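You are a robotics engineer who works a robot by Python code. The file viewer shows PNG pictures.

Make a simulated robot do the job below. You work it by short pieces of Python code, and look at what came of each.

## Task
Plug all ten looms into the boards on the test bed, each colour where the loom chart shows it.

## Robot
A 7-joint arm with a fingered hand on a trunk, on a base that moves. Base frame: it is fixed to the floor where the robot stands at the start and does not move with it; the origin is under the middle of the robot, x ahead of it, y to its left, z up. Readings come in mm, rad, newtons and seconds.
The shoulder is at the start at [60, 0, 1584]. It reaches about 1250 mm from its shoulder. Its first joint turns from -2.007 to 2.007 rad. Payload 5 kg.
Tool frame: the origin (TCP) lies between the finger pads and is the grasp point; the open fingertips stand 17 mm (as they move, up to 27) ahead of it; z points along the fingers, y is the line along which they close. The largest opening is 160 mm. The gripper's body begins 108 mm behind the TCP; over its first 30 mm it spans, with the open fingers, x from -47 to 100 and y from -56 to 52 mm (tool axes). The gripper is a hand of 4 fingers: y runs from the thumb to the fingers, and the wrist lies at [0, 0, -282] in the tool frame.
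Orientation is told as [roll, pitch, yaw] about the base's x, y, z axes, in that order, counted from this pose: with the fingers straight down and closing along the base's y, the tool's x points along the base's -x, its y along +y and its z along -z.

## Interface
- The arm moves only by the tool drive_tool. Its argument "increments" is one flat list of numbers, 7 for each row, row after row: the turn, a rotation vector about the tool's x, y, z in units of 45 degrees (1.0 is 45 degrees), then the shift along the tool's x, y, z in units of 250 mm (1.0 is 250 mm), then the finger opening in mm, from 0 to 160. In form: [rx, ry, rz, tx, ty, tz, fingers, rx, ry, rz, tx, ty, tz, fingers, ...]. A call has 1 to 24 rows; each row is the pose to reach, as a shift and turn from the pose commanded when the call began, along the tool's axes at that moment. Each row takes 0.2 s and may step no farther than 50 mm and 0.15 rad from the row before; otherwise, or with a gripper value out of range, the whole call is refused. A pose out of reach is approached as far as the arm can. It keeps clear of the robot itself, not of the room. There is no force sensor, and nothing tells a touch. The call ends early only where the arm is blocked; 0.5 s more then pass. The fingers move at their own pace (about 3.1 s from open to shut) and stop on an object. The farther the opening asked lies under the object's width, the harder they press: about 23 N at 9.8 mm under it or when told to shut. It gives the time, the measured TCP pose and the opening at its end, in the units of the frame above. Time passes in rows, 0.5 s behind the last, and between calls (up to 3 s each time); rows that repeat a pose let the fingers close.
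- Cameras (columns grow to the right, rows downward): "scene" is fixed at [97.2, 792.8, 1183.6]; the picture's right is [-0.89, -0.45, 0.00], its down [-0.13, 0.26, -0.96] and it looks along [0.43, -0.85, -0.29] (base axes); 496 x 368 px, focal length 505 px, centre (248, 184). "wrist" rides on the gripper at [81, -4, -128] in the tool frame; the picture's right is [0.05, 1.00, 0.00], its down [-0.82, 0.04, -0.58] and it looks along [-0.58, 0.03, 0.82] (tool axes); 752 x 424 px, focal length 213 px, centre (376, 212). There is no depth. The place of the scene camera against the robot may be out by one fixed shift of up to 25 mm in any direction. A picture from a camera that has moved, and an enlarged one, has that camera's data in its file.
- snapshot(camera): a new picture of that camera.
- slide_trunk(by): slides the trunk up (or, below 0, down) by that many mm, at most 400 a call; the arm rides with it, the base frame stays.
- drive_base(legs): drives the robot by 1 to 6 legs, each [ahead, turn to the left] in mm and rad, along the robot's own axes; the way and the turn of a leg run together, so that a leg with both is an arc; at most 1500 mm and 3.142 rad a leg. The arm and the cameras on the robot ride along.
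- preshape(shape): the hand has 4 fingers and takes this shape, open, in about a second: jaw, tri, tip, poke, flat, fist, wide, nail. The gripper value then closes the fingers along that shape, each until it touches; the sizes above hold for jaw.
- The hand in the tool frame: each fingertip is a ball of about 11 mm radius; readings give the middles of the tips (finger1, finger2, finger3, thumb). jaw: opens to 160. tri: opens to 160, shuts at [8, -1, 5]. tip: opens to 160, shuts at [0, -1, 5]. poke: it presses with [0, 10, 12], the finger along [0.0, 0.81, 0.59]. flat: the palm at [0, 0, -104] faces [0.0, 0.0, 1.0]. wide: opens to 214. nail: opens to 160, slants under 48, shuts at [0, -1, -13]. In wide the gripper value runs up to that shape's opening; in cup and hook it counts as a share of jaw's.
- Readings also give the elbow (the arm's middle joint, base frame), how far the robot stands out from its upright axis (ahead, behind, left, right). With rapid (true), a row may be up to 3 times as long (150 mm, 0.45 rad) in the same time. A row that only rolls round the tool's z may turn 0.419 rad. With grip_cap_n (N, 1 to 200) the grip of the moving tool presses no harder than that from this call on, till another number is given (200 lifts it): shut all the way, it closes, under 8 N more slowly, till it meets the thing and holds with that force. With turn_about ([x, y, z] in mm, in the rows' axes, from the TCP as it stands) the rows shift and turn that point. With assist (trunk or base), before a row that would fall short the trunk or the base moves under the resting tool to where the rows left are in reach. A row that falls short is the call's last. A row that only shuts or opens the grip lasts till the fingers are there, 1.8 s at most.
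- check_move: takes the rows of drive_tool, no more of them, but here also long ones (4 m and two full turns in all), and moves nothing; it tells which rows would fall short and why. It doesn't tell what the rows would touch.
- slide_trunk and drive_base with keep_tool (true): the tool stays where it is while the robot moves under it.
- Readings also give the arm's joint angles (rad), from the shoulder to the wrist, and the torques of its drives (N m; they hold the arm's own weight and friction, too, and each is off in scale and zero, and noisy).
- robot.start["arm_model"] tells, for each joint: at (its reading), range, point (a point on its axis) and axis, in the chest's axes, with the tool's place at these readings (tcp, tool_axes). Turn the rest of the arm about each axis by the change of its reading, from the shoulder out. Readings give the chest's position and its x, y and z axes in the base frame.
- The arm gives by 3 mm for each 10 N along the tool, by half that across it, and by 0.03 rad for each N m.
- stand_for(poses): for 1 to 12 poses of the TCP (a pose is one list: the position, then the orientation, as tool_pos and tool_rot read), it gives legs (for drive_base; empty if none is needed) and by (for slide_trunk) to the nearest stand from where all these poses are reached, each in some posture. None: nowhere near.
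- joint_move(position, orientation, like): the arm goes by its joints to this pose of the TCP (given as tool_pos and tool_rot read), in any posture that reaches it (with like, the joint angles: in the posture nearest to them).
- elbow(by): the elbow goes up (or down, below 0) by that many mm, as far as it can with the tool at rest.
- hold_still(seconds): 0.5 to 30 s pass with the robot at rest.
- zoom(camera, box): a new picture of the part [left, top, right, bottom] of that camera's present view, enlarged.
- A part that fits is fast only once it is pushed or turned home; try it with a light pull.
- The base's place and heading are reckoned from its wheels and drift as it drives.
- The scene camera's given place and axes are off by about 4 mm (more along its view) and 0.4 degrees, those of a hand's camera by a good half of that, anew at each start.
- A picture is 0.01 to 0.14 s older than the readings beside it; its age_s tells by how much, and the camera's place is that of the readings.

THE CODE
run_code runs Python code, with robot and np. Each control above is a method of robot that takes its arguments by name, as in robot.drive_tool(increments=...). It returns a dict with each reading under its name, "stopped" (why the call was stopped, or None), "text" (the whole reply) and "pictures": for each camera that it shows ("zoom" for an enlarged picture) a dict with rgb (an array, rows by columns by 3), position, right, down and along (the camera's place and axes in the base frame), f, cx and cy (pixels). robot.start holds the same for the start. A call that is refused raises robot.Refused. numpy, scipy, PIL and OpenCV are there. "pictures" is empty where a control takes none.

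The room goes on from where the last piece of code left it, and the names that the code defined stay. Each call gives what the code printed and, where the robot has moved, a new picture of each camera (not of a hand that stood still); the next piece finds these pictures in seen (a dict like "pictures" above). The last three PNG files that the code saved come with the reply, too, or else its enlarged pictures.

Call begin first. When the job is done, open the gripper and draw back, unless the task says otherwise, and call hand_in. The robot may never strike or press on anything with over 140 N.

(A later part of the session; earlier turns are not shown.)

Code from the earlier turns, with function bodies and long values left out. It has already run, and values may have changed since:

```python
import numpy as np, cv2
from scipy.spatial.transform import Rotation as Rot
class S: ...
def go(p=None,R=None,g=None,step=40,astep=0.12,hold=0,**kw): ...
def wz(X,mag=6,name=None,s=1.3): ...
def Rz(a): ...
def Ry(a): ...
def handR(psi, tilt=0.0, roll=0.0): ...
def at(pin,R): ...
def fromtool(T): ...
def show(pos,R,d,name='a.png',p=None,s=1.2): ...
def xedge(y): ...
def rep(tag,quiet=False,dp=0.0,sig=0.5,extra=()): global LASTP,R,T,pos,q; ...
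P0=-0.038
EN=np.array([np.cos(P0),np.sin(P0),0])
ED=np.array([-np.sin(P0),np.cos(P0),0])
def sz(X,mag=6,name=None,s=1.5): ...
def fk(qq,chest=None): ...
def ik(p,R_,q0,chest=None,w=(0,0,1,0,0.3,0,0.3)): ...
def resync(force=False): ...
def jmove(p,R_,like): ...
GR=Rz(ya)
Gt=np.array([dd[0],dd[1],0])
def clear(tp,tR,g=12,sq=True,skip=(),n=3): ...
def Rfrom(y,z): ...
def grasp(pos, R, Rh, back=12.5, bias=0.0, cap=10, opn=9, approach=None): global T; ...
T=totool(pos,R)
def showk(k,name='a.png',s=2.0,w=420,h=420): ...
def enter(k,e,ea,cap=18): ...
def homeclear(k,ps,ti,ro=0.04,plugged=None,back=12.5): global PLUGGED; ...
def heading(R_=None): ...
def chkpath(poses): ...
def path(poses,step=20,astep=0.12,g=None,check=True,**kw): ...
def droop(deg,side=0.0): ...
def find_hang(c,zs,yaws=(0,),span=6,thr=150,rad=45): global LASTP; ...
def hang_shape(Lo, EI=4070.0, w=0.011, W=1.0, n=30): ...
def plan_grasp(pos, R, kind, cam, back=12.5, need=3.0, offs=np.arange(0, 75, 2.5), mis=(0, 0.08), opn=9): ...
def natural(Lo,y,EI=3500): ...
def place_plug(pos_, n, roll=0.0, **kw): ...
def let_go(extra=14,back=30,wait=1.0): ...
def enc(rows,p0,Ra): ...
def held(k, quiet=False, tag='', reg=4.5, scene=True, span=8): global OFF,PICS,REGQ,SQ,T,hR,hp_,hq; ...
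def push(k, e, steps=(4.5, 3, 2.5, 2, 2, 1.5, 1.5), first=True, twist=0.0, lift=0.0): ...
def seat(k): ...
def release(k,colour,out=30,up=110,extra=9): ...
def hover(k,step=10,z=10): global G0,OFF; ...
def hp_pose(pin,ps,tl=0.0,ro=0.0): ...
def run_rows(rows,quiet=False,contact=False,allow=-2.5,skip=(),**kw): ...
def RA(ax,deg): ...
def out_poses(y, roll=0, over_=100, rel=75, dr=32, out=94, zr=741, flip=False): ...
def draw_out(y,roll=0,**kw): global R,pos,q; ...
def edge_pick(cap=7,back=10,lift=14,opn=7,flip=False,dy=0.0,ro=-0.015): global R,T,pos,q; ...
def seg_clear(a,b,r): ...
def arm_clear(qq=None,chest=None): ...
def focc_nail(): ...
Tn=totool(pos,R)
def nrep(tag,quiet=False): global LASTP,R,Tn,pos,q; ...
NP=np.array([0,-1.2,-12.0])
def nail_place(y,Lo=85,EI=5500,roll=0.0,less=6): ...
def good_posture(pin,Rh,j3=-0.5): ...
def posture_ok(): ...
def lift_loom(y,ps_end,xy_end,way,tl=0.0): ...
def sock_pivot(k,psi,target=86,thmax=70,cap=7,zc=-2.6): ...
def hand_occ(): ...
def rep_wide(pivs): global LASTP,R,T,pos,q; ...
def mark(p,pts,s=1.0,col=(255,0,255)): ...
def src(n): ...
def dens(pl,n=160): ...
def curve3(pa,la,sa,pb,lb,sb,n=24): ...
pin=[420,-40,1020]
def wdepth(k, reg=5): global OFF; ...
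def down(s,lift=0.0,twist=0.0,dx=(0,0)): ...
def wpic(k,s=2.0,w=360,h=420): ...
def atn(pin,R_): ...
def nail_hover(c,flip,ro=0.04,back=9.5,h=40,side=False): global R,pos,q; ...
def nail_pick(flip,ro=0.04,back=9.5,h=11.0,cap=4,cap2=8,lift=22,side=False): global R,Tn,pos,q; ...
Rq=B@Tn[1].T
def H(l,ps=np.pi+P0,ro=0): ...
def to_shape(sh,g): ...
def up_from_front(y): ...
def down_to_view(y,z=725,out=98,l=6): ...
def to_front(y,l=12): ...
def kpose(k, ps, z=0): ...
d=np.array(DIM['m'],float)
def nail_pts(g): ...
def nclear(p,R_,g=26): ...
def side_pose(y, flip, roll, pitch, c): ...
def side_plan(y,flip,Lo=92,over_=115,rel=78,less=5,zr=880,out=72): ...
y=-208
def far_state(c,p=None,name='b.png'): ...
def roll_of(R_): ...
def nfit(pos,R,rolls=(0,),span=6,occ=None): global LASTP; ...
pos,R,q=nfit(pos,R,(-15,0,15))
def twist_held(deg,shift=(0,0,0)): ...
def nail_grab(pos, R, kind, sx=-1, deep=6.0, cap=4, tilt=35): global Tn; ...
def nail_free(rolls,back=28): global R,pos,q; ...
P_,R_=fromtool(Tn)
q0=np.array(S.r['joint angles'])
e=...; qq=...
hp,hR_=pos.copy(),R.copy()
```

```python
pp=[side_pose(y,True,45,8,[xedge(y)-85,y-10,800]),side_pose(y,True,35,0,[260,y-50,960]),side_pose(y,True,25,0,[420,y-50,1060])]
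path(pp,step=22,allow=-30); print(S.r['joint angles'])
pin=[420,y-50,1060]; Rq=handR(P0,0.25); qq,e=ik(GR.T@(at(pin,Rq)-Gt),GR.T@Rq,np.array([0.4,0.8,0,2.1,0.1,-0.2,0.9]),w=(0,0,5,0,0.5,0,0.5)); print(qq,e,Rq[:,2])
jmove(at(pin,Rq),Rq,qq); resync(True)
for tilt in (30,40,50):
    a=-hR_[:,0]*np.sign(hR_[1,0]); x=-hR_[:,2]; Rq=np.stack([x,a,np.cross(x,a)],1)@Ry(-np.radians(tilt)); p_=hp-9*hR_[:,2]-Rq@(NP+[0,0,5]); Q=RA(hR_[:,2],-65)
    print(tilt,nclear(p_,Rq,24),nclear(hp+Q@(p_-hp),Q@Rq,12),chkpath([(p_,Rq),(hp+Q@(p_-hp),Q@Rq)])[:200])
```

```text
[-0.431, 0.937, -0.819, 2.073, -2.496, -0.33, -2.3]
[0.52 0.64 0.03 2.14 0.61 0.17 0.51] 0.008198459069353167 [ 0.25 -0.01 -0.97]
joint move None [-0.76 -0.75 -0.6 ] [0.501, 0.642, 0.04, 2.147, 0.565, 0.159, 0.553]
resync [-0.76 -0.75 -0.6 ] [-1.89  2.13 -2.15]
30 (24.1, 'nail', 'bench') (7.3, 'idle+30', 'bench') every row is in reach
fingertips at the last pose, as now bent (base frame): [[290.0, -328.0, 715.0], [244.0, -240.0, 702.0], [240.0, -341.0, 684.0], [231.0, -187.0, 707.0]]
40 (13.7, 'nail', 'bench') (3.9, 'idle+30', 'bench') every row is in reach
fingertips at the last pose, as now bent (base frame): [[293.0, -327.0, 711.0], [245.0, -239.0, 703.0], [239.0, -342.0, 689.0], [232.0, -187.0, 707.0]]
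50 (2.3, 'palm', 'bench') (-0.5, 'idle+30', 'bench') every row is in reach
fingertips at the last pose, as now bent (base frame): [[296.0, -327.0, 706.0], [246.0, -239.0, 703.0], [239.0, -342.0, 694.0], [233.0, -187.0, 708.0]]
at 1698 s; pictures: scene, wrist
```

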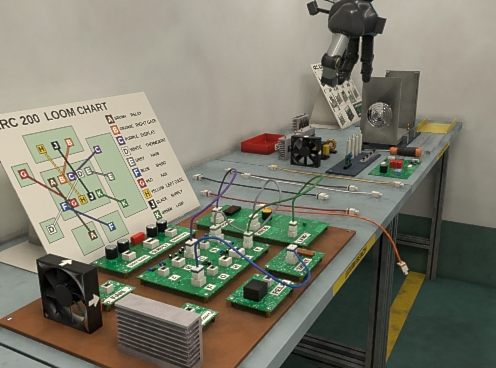

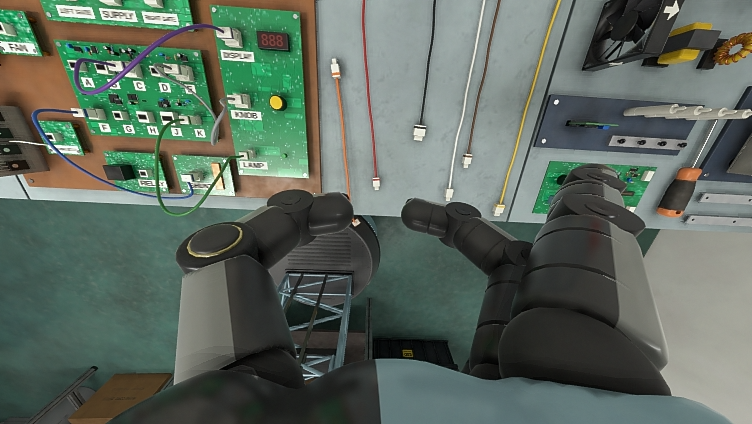

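```python
pa=wz([560,-195,788],6,'a.png',1.0)
Rm=handR(P0,0.1)
path([(atn([250,y,880],Rm),Rm),(atn([xedge(y)-100,y+10,770],handR(P0,0.3)),handR(P0,0.3))],step=22,allow=-30); print(S.r['joint angles'])
nail_grab(hp,hR_,'t',deep=5,tilt=32); print(S.r['joint angles'])
twist_held(-62); nrep('twisted'); print(roll_of(R),S.r['joint angles']); b=sz([565,-198,788],6,'b.png',1.4)
```

```text
[1.086, 1.41, 0.314, 2.313, 0.079, -0.726, 0.452]
grab (22.2, 'nail', 'bench') [ 0.24 -0.7  -0.67]
plug [ 236.34 -215.24  694.23] nose [-0.44 -0.06 -0.89] roll 141 q 0.82
plug [ 237.6  -215.24  694.54] nose [-0.44 -0.05 -0.9 ] roll 141 q 0.77
grabbed g 8.6 pin [ -0.45  -3.59 -12.2 ] piv 148 q 0.70
[0.534, 1.693, 0.3, 2.07, 0.67, -1.501, 1.178]
twist to 75 (4.7, 'idle+30', 'bench')
twisted g 8.6 pin [ -0.44  -3.99 -12.55] piv 147 q 0.76
75.10180666624767 [0.682, 1.492, -0.08, 2.121, -0.639, -0.925, 1.206]
at 1714 s; pictures: scene, wrist, a.png, b.png
```

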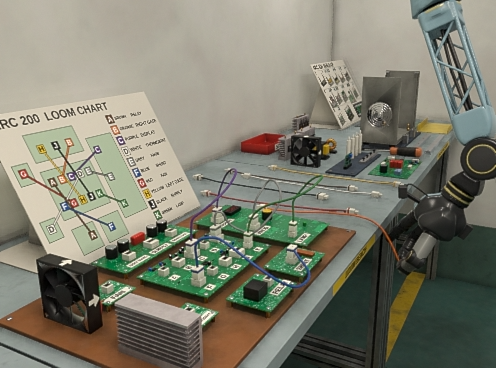

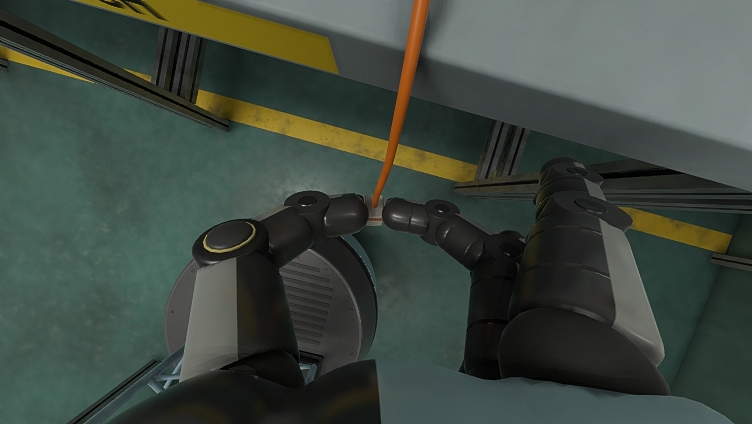

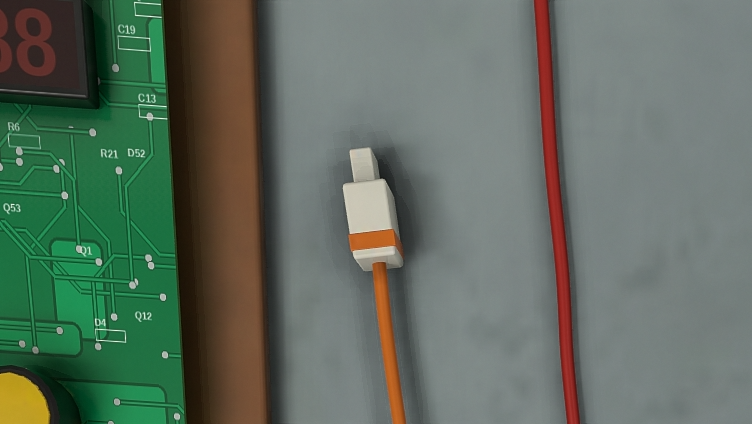

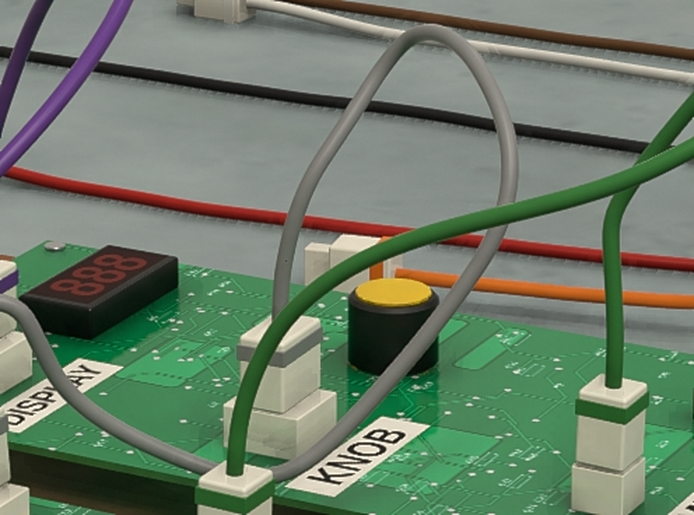

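```python
code='''
def plug_to(c,dr,roll,side=0.0):
    # hand pose that puts the middle of the nail-held plug at c with that droop and roll
    n=droop(dr,side); n/=np.linalg.norm(n); B=Rfrom(ED-n*(ED@n),n)@Rz(np.radians(roll)); Rp=fromtool(Tn)[1]
    B=max([B,B@Rz(np.pi)],key=lambda R_:np.trace(R_.T@Rp)); Rq=B@Tn[1].T; return np.array(c,float)+9*n-Rq@Tn[0],Rq
'''
open('/workdir/runs/start0/h27.py','a').write(code); exec(code)
P_,R_=fromtool(Tn); c0=P_-9*R_[:,2]; yy=c0[1]+3; print(c0,xedge(yy))
pp=[plug_to([c0[0]+3,yy,735],85,78),plug_to([xedge(yy)-42,yy,765],105,80)]
for p_ in pp: print(nclear(*p_,g=12),p_[1][:,2])
t=chkpath(pp); print(t[:300])
if t.startswith('every'):
    path(pp,step=8,astep=0.08,allow=-30); go(hold=8,quiet=True,allow=-30); a=sz([380,-200,790],2.5,'a.png',1.6)
    path([pp[0],plug_to([c0[0]+2,yy,c0[2]],68,78)],step=8,astep=0.08,allow=-30); nrep('back'); b=sz([565,-198,788],6,'b.png',1.4)
```

```text
[ 241.59 -213.83  701.6 ] 296.5991599633188
(9.1, 'idle+30', 'bench') [ 0.78  0.1  -0.62]
(13.9, 'f2nail', 'bench') [ 0.95  0.06 -0.31]
every row is in reach
fingertips at the last pose, as now bent (base frame): [[276.0, -319.0, 797.0], [251.0, -223.0, 769.0], [259.0, -317.0, 740.0], [246.0, -193.0, 770.0]]
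back g 7.9 pin [ -0.34  -4.11 -12.86] piv 149 q 0.73
at 1721 s; pictures: scene, wrist, a.png, b.png
```

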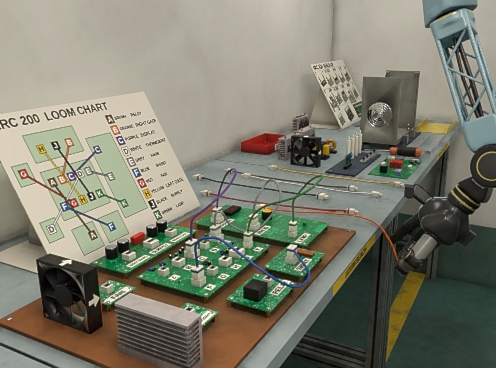

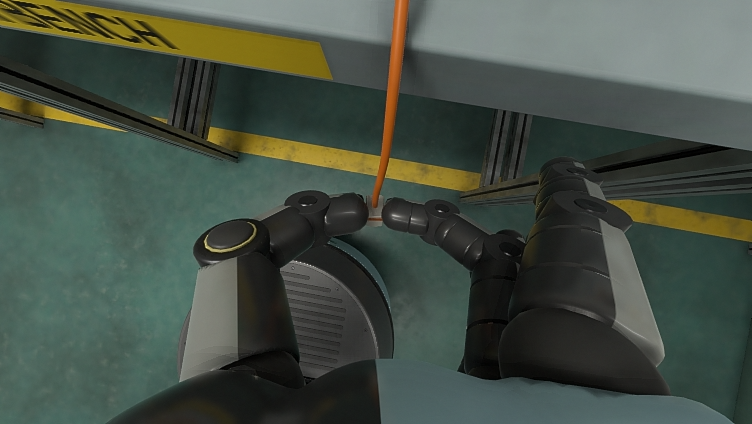

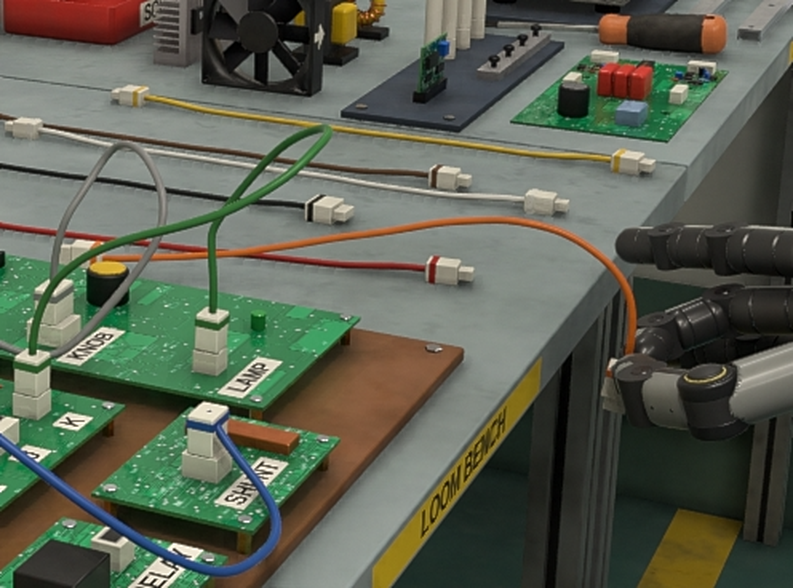

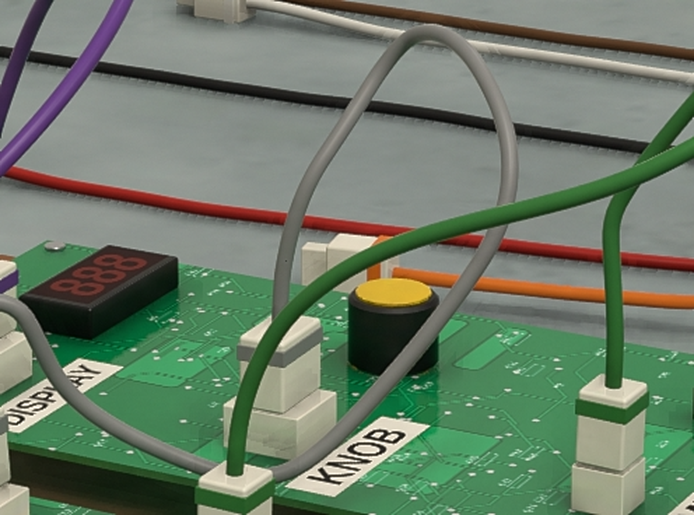

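```python
nail_free((-30,0,30,60)); show(pos,R,d)
```

```text
plug [ 235.93 -216.17  686.8 ] nose [-0.41 -0.07 -0.91] roll 107 q 0.64
at 1725 s; pictures: scene, wrist, a.png
```

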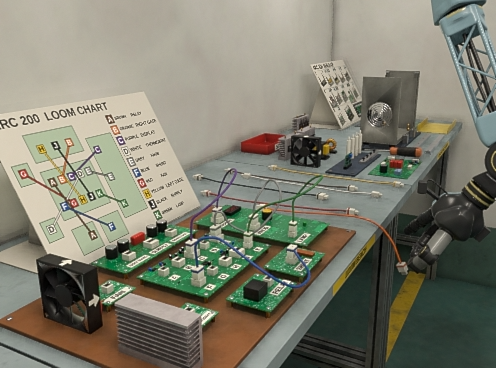

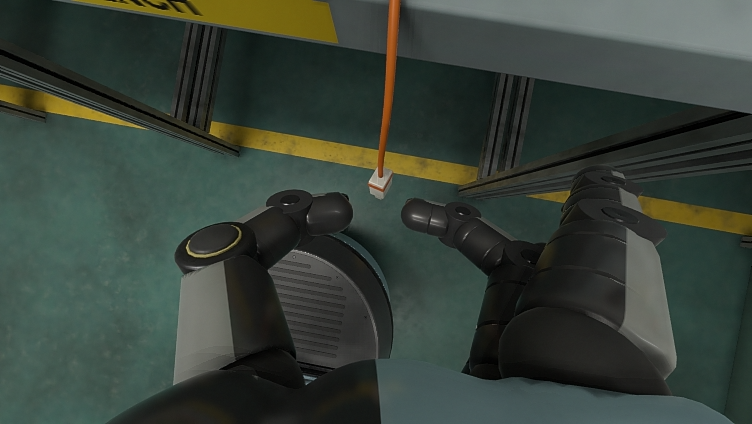

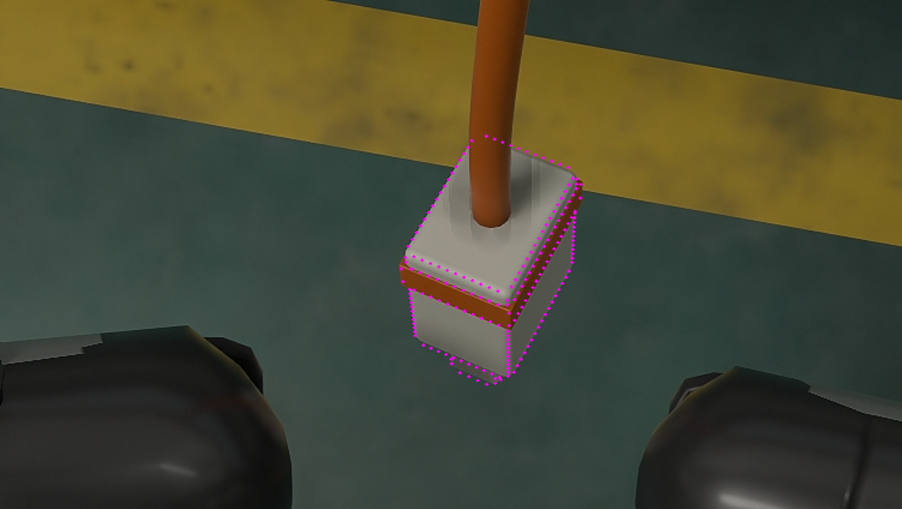

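```python
nail_grab(pos,R,'t',deep=5,tilt=30)
P_,R_=fromtool(Tn); c0=P_-9*R_[:,2]; yy=c0[1]+3
pp=[plug_to([xedge(yy)-66,yy,725],70,80),plug_to([xedge(yy)-76,yy,765],75,50)]
for p_ in pp: print(nclear(*p_,g=12),p_[1][:,2])
t=chkpath(pp); print(t[:300])
if t.startswith('every') and min(nclear(*p_,g=12)[0] for p_ in pp)>0:
    path(pp,step=8,astep=0.08,allow=-30); go(hold=8,quiet=True,allow=-30); a=sz([380,-200,790],2.5,'a.png',1.6)
    path([pp[0],plug_to([c0[0],yy,c0[2]],66,78)],step=8,astep=0.08,allow=-30); nrep('back'); b=sz([565,-198,788],6,'b.png',1.4)
```

```text
grab (52.0, 'nail', 'bench') [ 0.55 -0.31 -0.78]
plug [ 236.55 -215.76  689.78] nose [-0.39 -0.08 -0.92] roll 107 q 0.80
plug [ 235.55 -215.45  689.73] nose [-0.39 -0.07 -0.92] roll 107 q 0.70
grabbed g 8.8 pin [  0.15  -4.41 -11.09] piv 148 q 0.77
(20.8, 'idle+30', 'bench') [ 0.61  0.14 -0.78]
(-25.2, 'idle+30', 'bench') [ 0.51  0.54 -0.67]
every row is in reach
fingertips at the last pose, as now bent (base frame): [[304.0, -284.0, 759.0], [226.0, -224.0, 767.0], [264.0, -300.0, 717.0], [207.0, -200.0, 775.0]]
at 1732 s; pictures: scene, wrist, 2188_zoom.png, 2190_zoom.png, 2193_zoom.png
```

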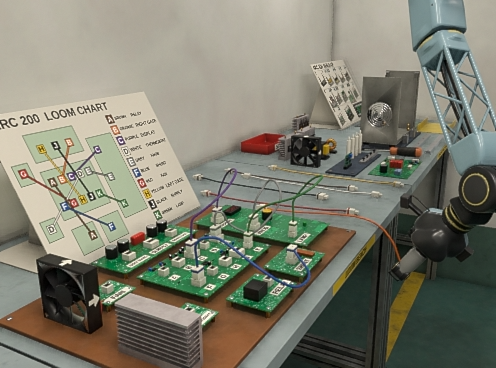

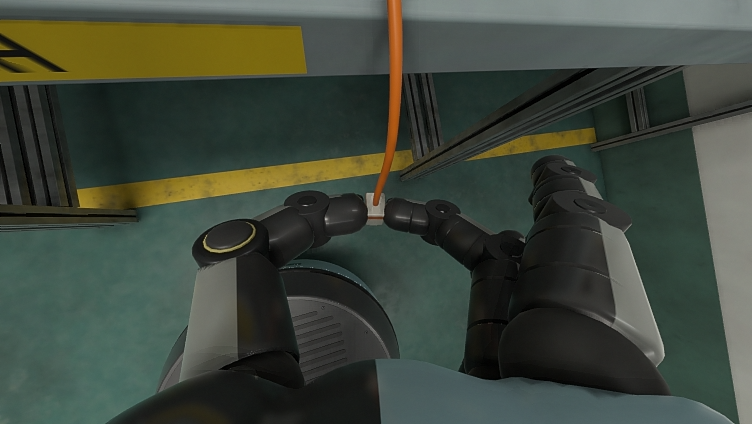

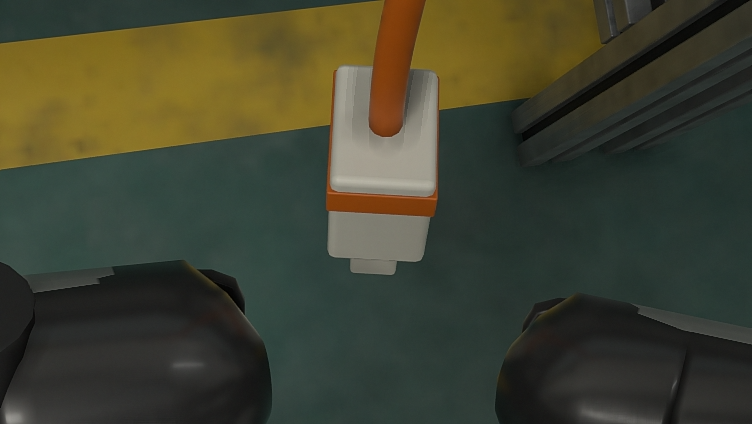

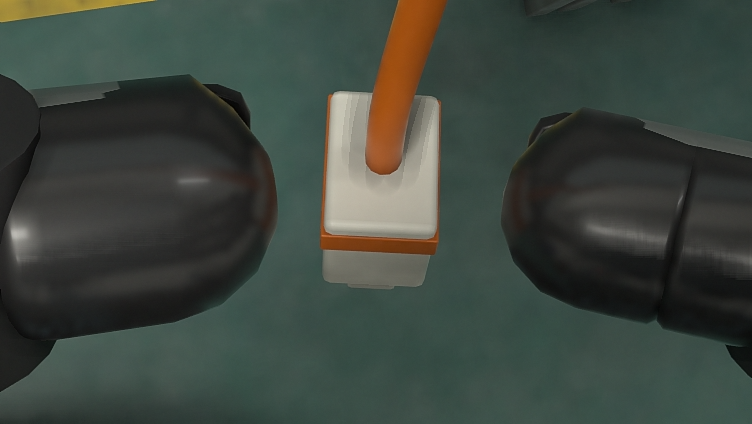

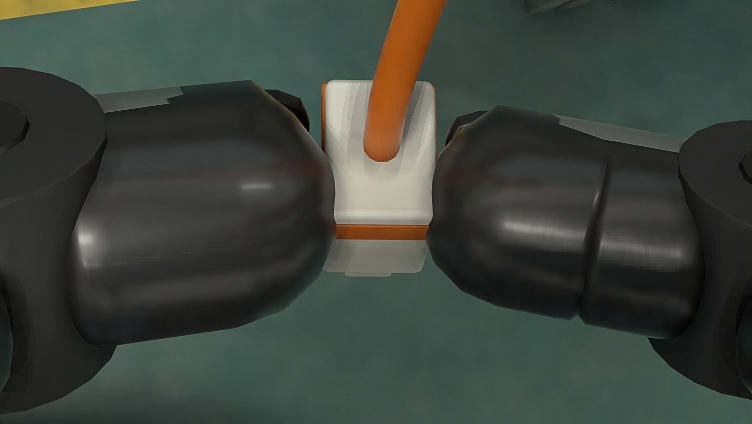

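```python
pp=[plug_to([xedge(yy)-64,yy,730],70,88),plug_to([xedge(yy)-52,yy,800],70,85),plug_to([xedge(yy)-38,yy,852],68,72),plug_to([xedge(yy)-38,yy,856],68,50)]
for p_ in pp: print(nclear(*p_,g=12),p_[1][:,2])
t=chkpath(pp); print(t[:300])
if t.startswith('every') and min(nclear(*p_,g=12)[0] for p_ in pp)>0:
    path(pp,step=8,astep=0.08,allow=-30); go(hold=8,quiet=True,allow=-30); a=sz([380,-200,820],2.5,'a.png',1.6)
    path(pp[2::-1]+[plug_to([c0[0],yy,c0[2]],66,78)],step=8,astep=0.08,allow=-30); nrep('back')
b=sz([565,-198,788],6,'b.png',1.4)
```

```text
(35.1, 'idle+30', 'bench') [ 0.62  0.02 -0.78]
(31.5, 'f2nail', 'bench') [ 0.62  0.06 -0.78]
(41.7, 'idle-30', 'bench') [ 0.56  0.25 -0.79]
(14.6, 'idle-30', 'bench') [ 0.42  0.54 -0.73]
every row is in reach
fingertips at the last pose, as now bent (base frame): [[341.0, -284.0, 840.0], [264.0, -224.0, 857.0], [296.0, -299.0, 803.0], [246.0, -200.0, 867.0]]
back g 8.7 pin [  0.    -4.36 -10.67] piv 151 q 0.72
at 1746 s; pictures: scene, wrist, a.png, b.png
```

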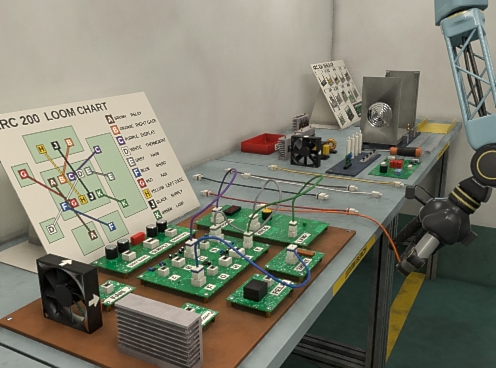

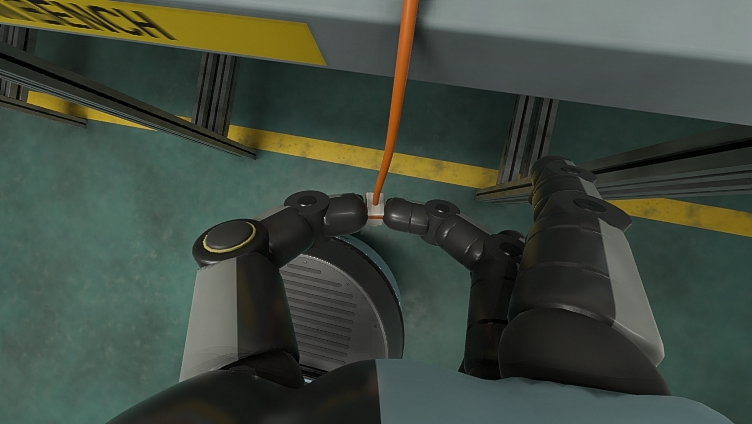

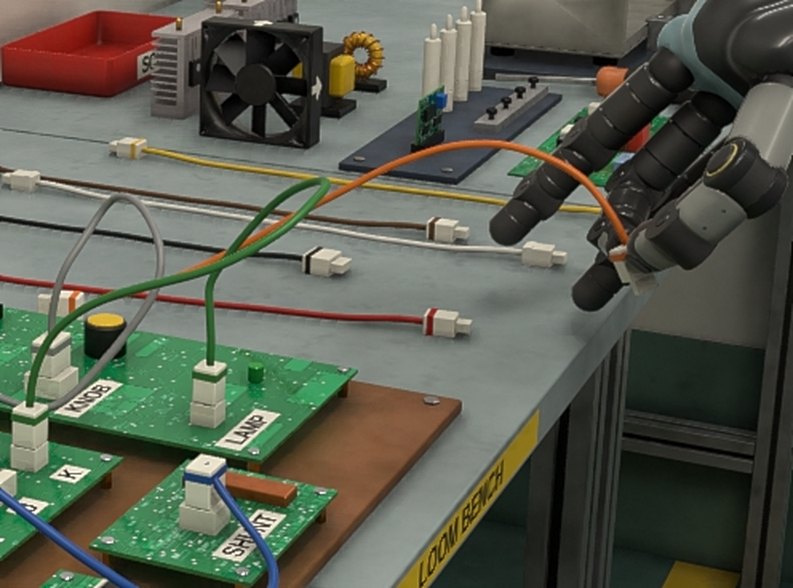

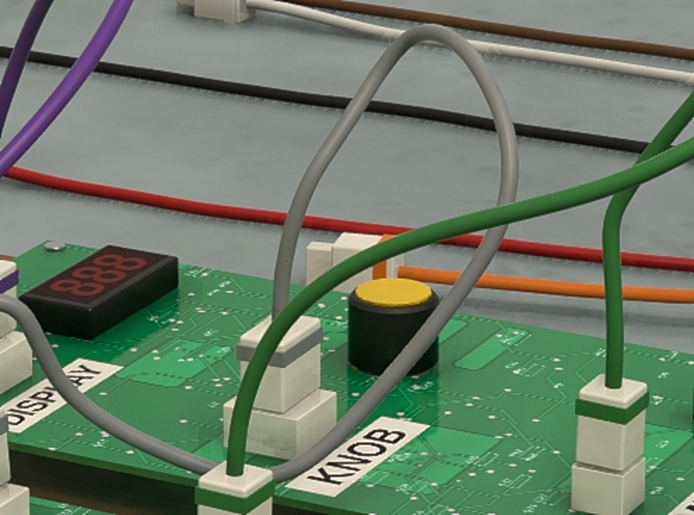

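```python
nail_free((-30,-10,10,30)); show(pos,R,d)
try: Rh=plan_grasp(pos,R,'t',-1,back=13,mis=(0,.1,.2))
except RuntimeError as ex: print(ex)
```

```text
plug [ 235.4  -224.01  686.85] nose [-0.41 -0.07 -0.91] roll 106 q 0.63
plan: off 20.0 mis -0.2 (4.1, 'idle-30', 'bench') heading 176 z [-0.07 -0.11 -0.99]
at 1751 s; pictures: scene, wrist, a.png
```

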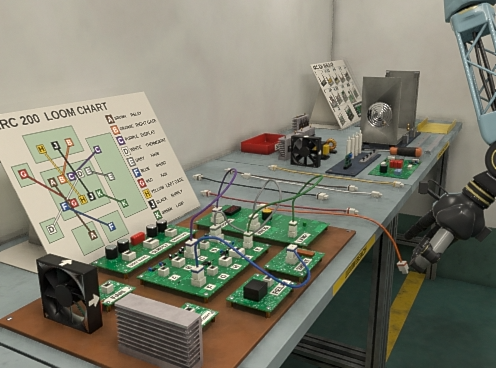

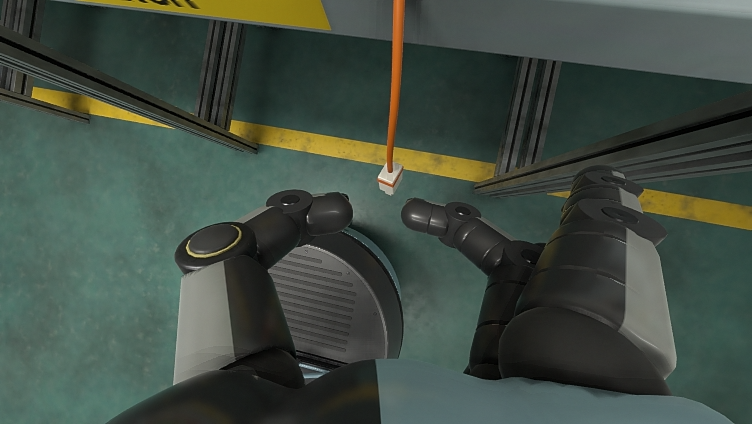

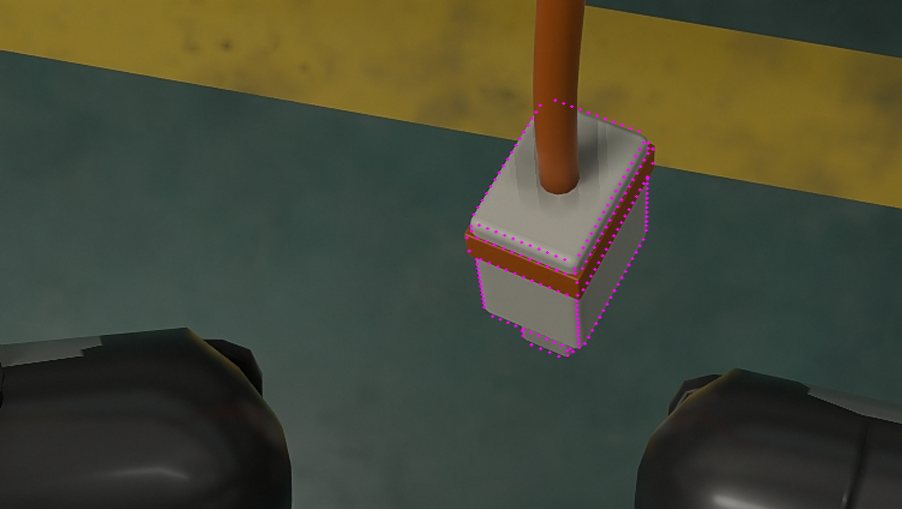

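```python
hp,hR_=pos.copy(),R.copy(); k='B'; y=hp[1]
for ps in (np.pi/2,-np.pi/2):
  for tl in (15,20,25): print(ps,tl,[homeclear('B',ps,-np.radians(tl),ro,None,13) for ro in (0,0.08,0.15)])
path([(S.cp-EN*22+[0,0,12],S.cR)],step=12,allow=-30); up_from_front(y-30); go(at([420,y-50,1060],S.cR),S.cR,step=25,quiet=True)
to_shape('tip',d[1]+12); print(good_posture([420,y-50,1060],H(12)))
down_to_view(y)
pos,R,q=nfit(hp,hR_,(-8,0,8),span=8,occ=hand_occ()); show(pos,R,d)
```

```text
1.5707963267948966 15 [(-6.6, 'idle+30', 'LGATE'), (1.0, 'idle+30', 'LGATE'), (3.0, 'f2nail', 'parts2')]
1.5707963267948966 20 [(-9.1, 'idle+30', 'LGATE'), (-1.5, 'idle+30', 'LGATE'), (3.0, 'f2nail', 'parts2')]
1.5707963267948966 25 [(-11.6, 'idle+30', 'LGATE'), (-3.9, 'idle+30', 'LGATE'), (2.8, 'idle+30', 'LGATE')]
-1.5707963267948966 15 [(0.6, 'thnail', 'parts2'), (-1.4, 'thnail', 'parts2'), (-3.0, 'thnail', 'parts2')]
-1.5707963267948966 20 [(0.5, 'thnail', 'parts2'), (-1.5, 'thnail', 'parts2'), (-3.1, 'thnail', 'parts2')]
-1.5707963267948966 25 [(0.3, 'idle+30', 'main'), (-1.5, 'thnail', 'parts2'), (-3.2, 'thnail', 'parts2')]
want [ 0.1   0.73 -0.5   2.1  -1.95 -0.44  0.04]
joint move None [-1.62 -0.03 -0.33] [0.072, 0.73, -0.499, 2.101, -1.95, -0.442, 0.03]
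resync [-1.62 -0.03 -0.33] [-0.97  1.54  4.69]
True
[0.079, 1.473, -0.438, 2.178, -0.695, -0.737, -1.087]
plug [ 234.42 -222.08  688.03] nose [-0.39 -0.07 -0.92] roll 106 q 0.86
at 1773 s; pictures: scene, wrist, a.png
```

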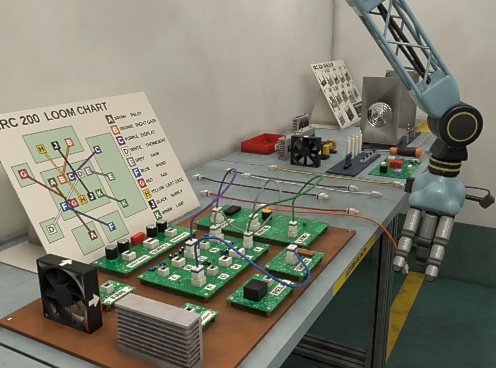

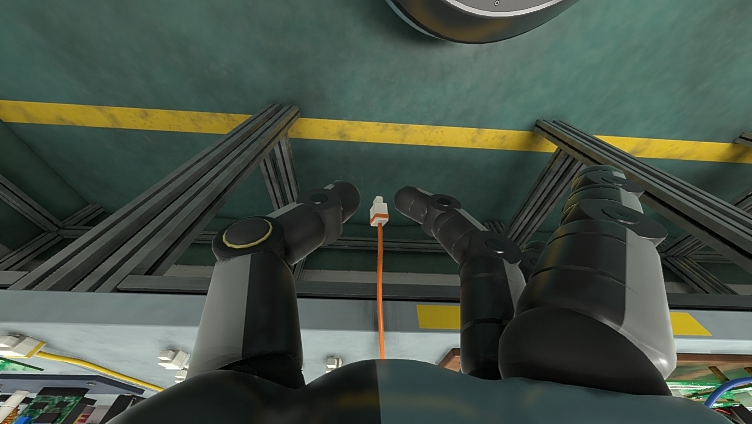

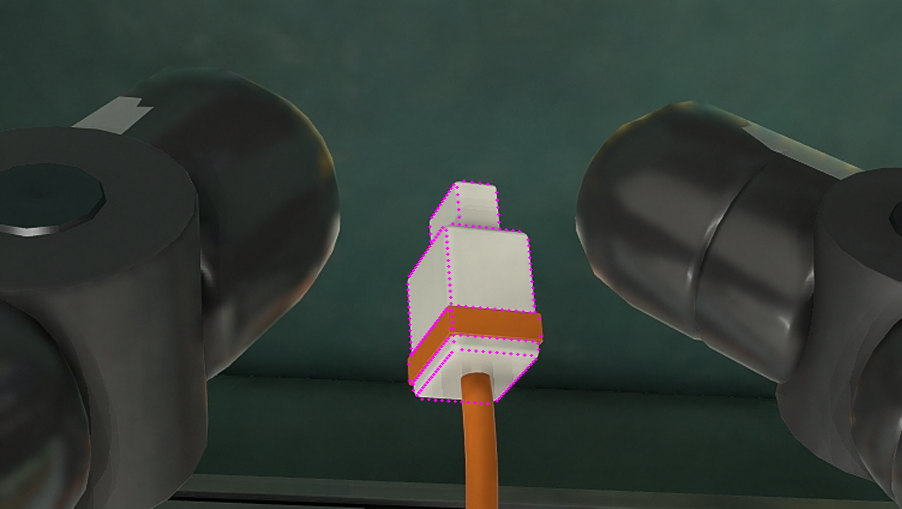

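```python
Rh=plan_grasp(pos,R,'t',-1,back=13,mis=(.28,))
grasp(pos,R,Rh,back=13,cap=3,opn=9); go(S.cp+[-4,0,2],step=3,quiet=True); go(hold=5,grip_cap_n=12,quiet=True); rep('cap12',sig=2.0); print(T[1][:,0]); show(pos,R,d)
for ps in (np.pi/2,-np.pi/2):
    p_,Rk=kpose(k,ps,-8); print(Rk[:,2],np.degrees(heading(Rk)),clear(p_,Rk,d[1]-3,True,skip=(k,)))
```

```text
plan: off 17.5 mis -0.28 (7.1, 'idle-30', 'bench') heading 180 z [-0.09 -0.08 -0.99]
clear [(7.2, 'idle-30', 'bench'), (35.7, 'idle-30', 'bed')] [(7.1, 'idle-30', 'bench'), (35.6, 'idle-30', 'beam')]
plug [ 234.49 -222.56  687.39] nose [-0.39 -0.07 -0.92] width [ 0.89 -0.31 -0.35] q 0.89
around [  0.07  -1.9  -12.67] 0.82
around [ -0.38   0.31 -12.65] 0.86
closed g 6.5 pin [ -0.76   0.57 -12.5 ] piv 73.7 wdir [-0.95 -0.16  0.27] q 0.79 idle [110.4  -5.1] [110.7  -4.8]
cap12 g 5.8 pin [ -0.97  -0.52 -13.37] piv 72.9 wdir [-0.95 -0.14  0.28] q 0.82 idle [95.5  4.3] [96.8  4.1]
[-0.12  0.99  0.09]
[ 0.08 -0.29 -0.95] 95.88909845828915 [(3.1, 'f2nail', 'parts2'), (5.2, 'idle+30', 'LGATE'), (7.7, 'thnail', 'parts1')]
[-0.08  0.29 -0.95] -84.11090154171086 [(-0.1, 'thnail', 'parts2'), (4.9, 'idle+30', 'H'), (9.3, 'idle+30', 'main')]
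at 1781 s; pictures: scene, wrist, a.png
```

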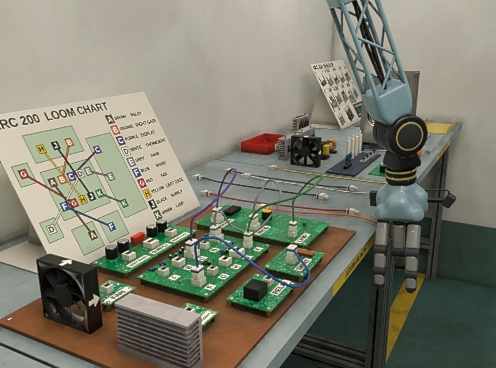

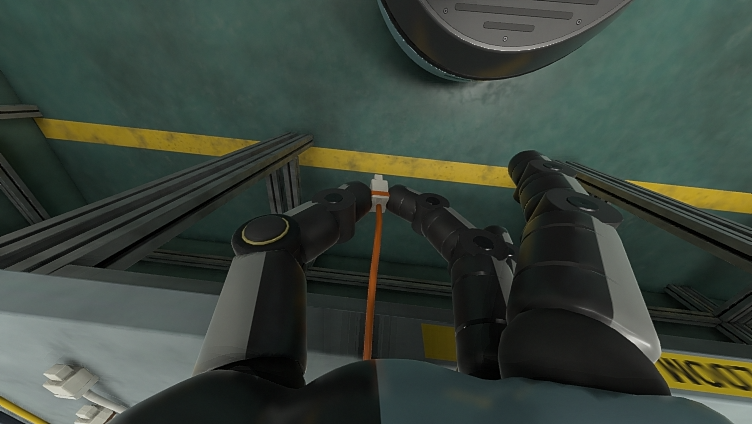

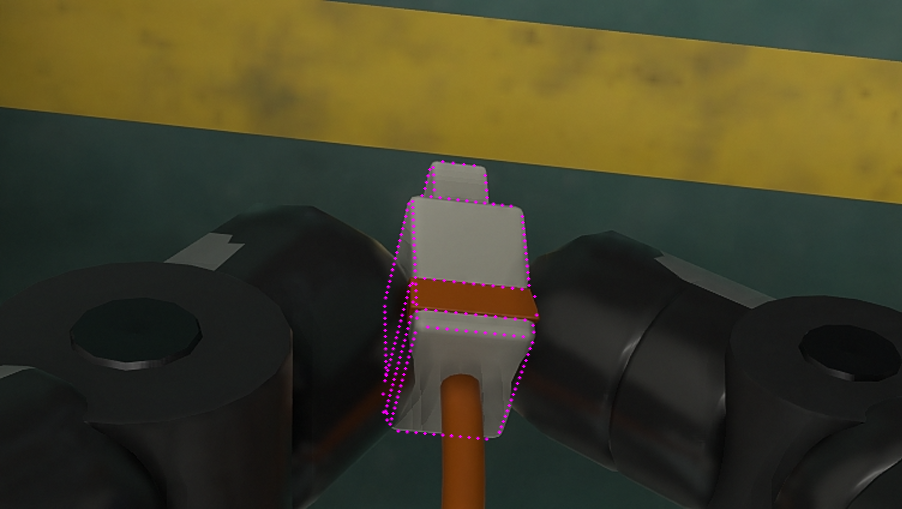

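```python
lift_loom(y,np.pi/2+P0,(360,y),-1)
R1=handR(np.pi/2+P0)
path([(at([290,y,1130],R1),R1)],step=14); print(S.r['joint angles'])
a=sz([300,y-50,1000],1.5,'a.png',1.6)
```

```text
lifted g 5.9 pin [ -0.93  -0.68 -13.48] piv 71.5 wdir [-0.94 -0.13  0.31] q 0.55 idle [93.6  5.1] [94.4  5.5]
turned g 5.9 pin [ -0.92  -0.75 -13.52] piv 71.3 wdir [-0.94 -0.12  0.31] q 0.64 idle [93.6  5.1] [94.4  5.5]
[-0.459, 0.857, -1.107, 2.155, -2.065, -0.876, 1.81]
[-0.459, 0.785, -1.133, 2.307, -2.047, -0.799, 1.688]
at 1798 s; pictures: scene, wrist, a.png
```

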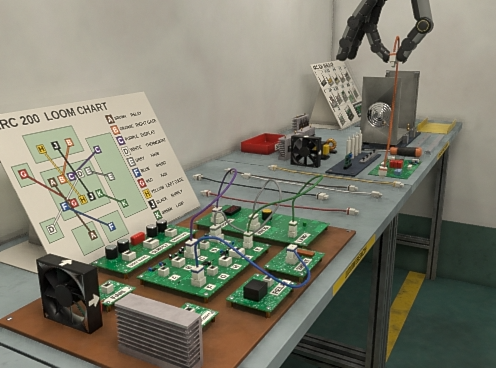

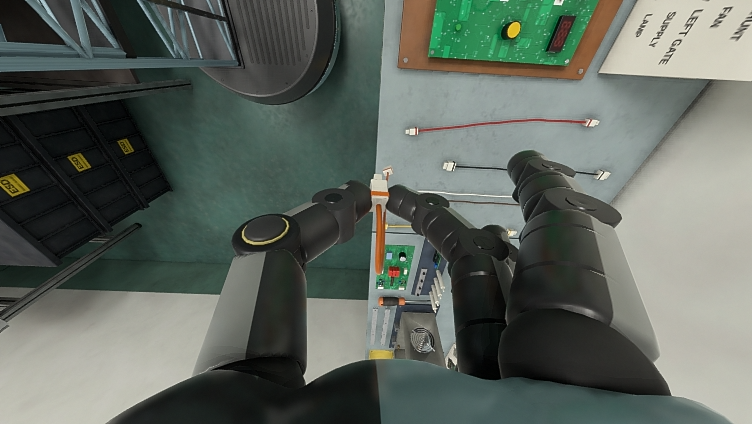

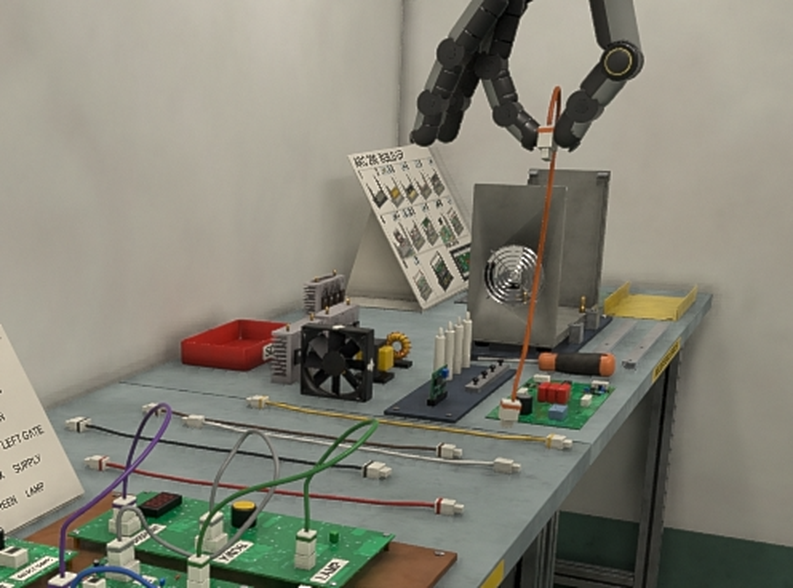

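```python
pp=[(at([305,y+20,1195],R1),R1),(at([305,100,1195],R1),R1),(at([280,205,1150],R1),R1),(at([272,205,1000],R1),R1),(at([272,205,905],R1),R1)]
p_,Rk=kpose(k,np.pi/2,12); print(chkpath(pp+[(at([500,175,895],Rk),Rk),(p_,Rk)]))
path(pp[:3],step=14); go(hold=8,quiet=True); path(pp[3:],step=12); go(hold=3,quiet=True); rep('front'); print(S.r['joint angles'])
a=sz([330,150,800],1.5,'a.png',1.6)
```

```text
every row is in reach
fingertips at the last pose, as now bent (base frame): [[639.0, 206.0, 842.0], [562.0, 170.0, 847.0], [644.0, 150.0, 861.0], [533.0, 168.0, 847.0]]
front g 5.9 pin [ -0.86  -0.91 -13.7 ] piv 70.3 wdir [-0.94 -0.07  0.33] q 0.76 idle [93.6  5.1] [94.4  5.5]
[-1.26, 1.206, -0.789, 2.274, -1.344, -0.75, 2.192]
at 1817 s; pictures: scene, wrist, a.png
```

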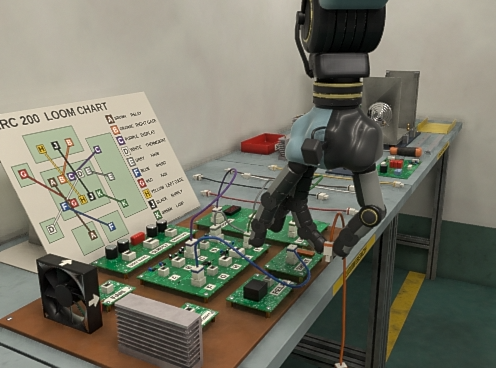

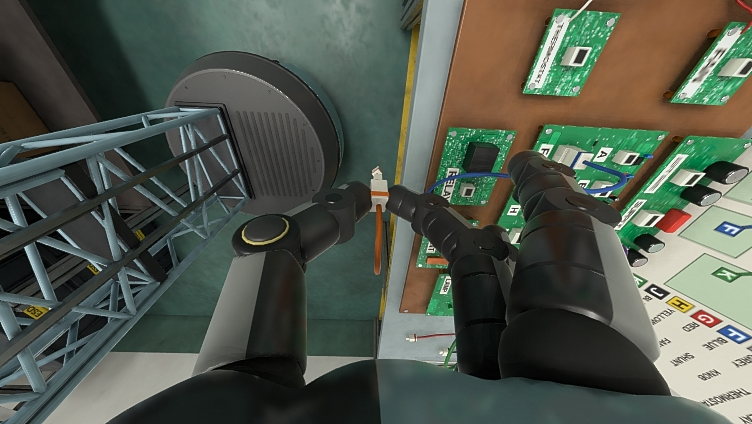

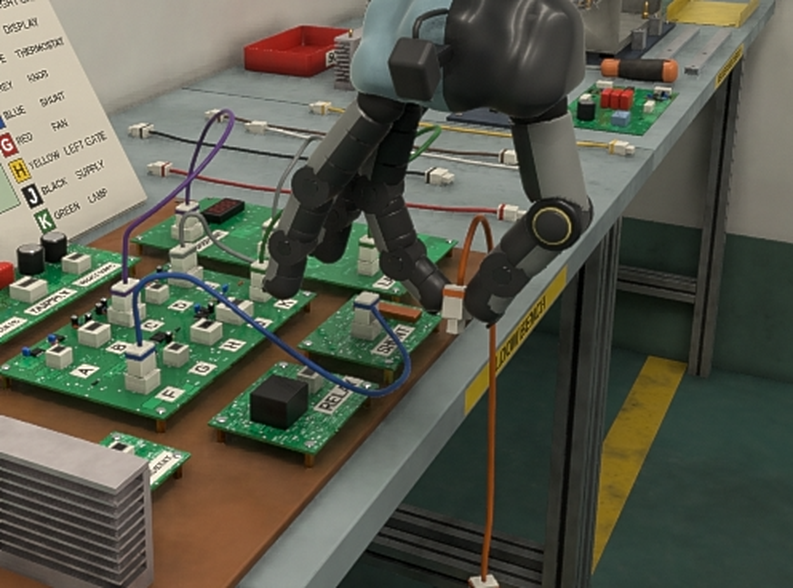

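```python
p_,Rk=kpose(k,np.pi/2,12); Rm=Rot.from_matrix([R1,Rk]).mean().as_matrix()
path([(at([380,192,910],Rm),Rm),(at([500,174,898],Rk),Rk),(at([540,166,868],Rk),Rk)],step=11,astep=0.05); rep('in')
e,ea=hover(k,step=7); showk(k); b=sz([400,130,800],1.7,'b.png',1.6)
```

```text
in g 6.0 pin [ -0.99  -1.08 -13.9 ] piv 69.8 wdir [-0.94 -0.07  0.34] q 0.68 idle [93.6  5.1] [94.4  5.5]
clear when home [(-0.3, 'idle+30', 'LGATE'), (3.4, 'f2nail', 'parts2'), (7.8, 'thnail', 'parts1')]
 tip [2.9  1.08 9.36] ang [ 0.5  1.2 -0.9] q 0.73 reg 33 15 dq 1.70 pin [ -1.31  -0.87 -13.79] piv 69 OFF [-3.08 -0.6   0.72] g 5.5
 tip [-0.62  0.19  4.86] ang [0.2 0.3 0.4] q 0.80 reg 30 11 dq 1.64 pin [ -1.38  -0.88 -13.79] piv 69 OFF [-2.52 -0.74  0.35] g 5.5
at 1832 s; pictures: scene, wrist, a.png, b.png
```

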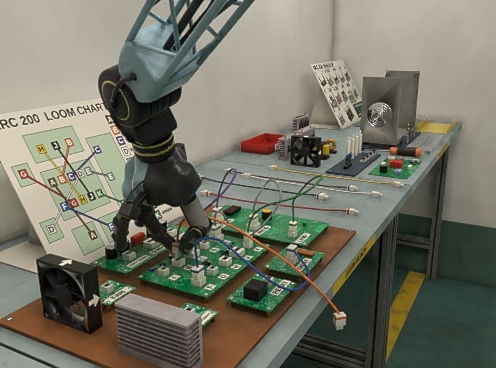

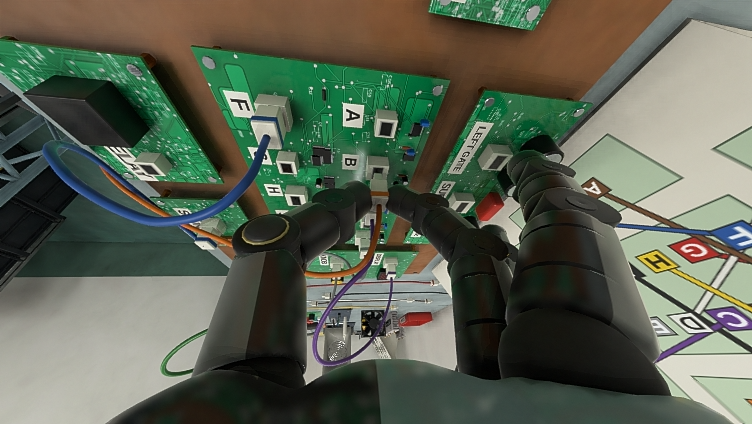

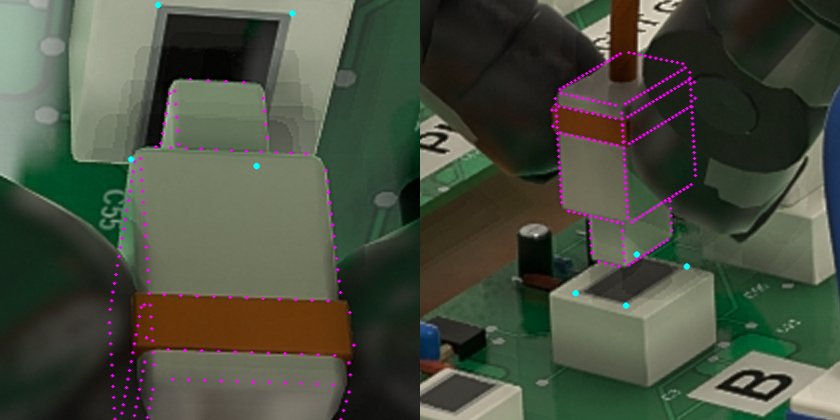

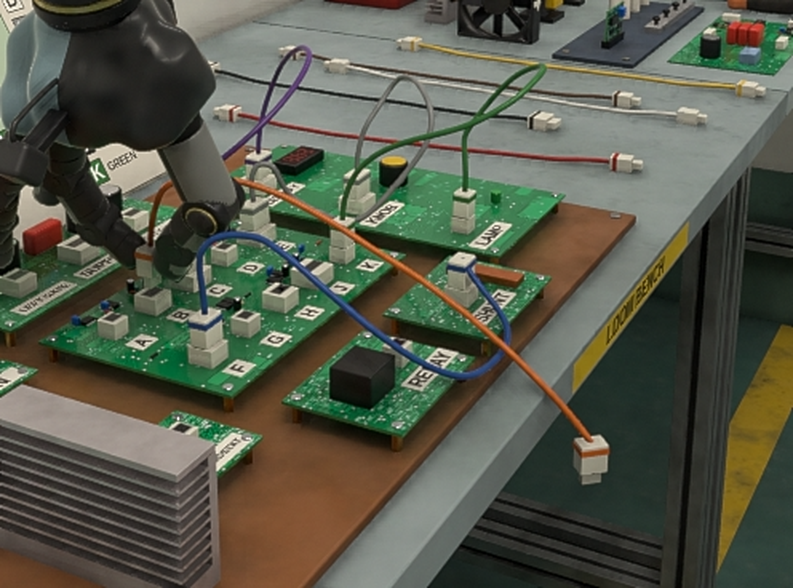

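```python
e,ea=enter(k,e,ea,cap=15); z=push(k,e,lift=0.06); showk(k)
if z<-7.5:
    z=seat(k); showk(k,'b.png')
```

```text
tip [ 0.36 -0.52  1.68] ang [ 0.2 -0.3  0.2] q 0.83 reg 22 12 dq 1.40 pin [ -1.3   -1.03 -13.79] piv 69 OFF [-2.82 -0.29  0.18] g 5.5
push 4.5 tip -1.5 c 1.78 give [ 3.35  0.64 -0.47] g 5.5
push 7.5 tip -3.0 c 1.9 give [2.24 0.17 1.75] g 6.1
push 10.0 tip -4.2 c 1.79 give [2.55 0.27 2.35] g 6.2
push 12.0 tip -4.8 c 2.04 give [2.16 0.57 3.85] g 6.3
push 14.0 tip -6.8 c 2.52 give [2.96 0.16 4.06] g 6.3
push 15.5 tip -8.5 c 2.84 give [ 2.76 -0.24  3.56] g 6.3
seated -8.75 2.43 give 5.2
pull -8.75 2.52 give [ 0.09 -0.52 -1.4 ] g 6.2
at 1844 s; pictures: scene, wrist, a.png, b.png
```

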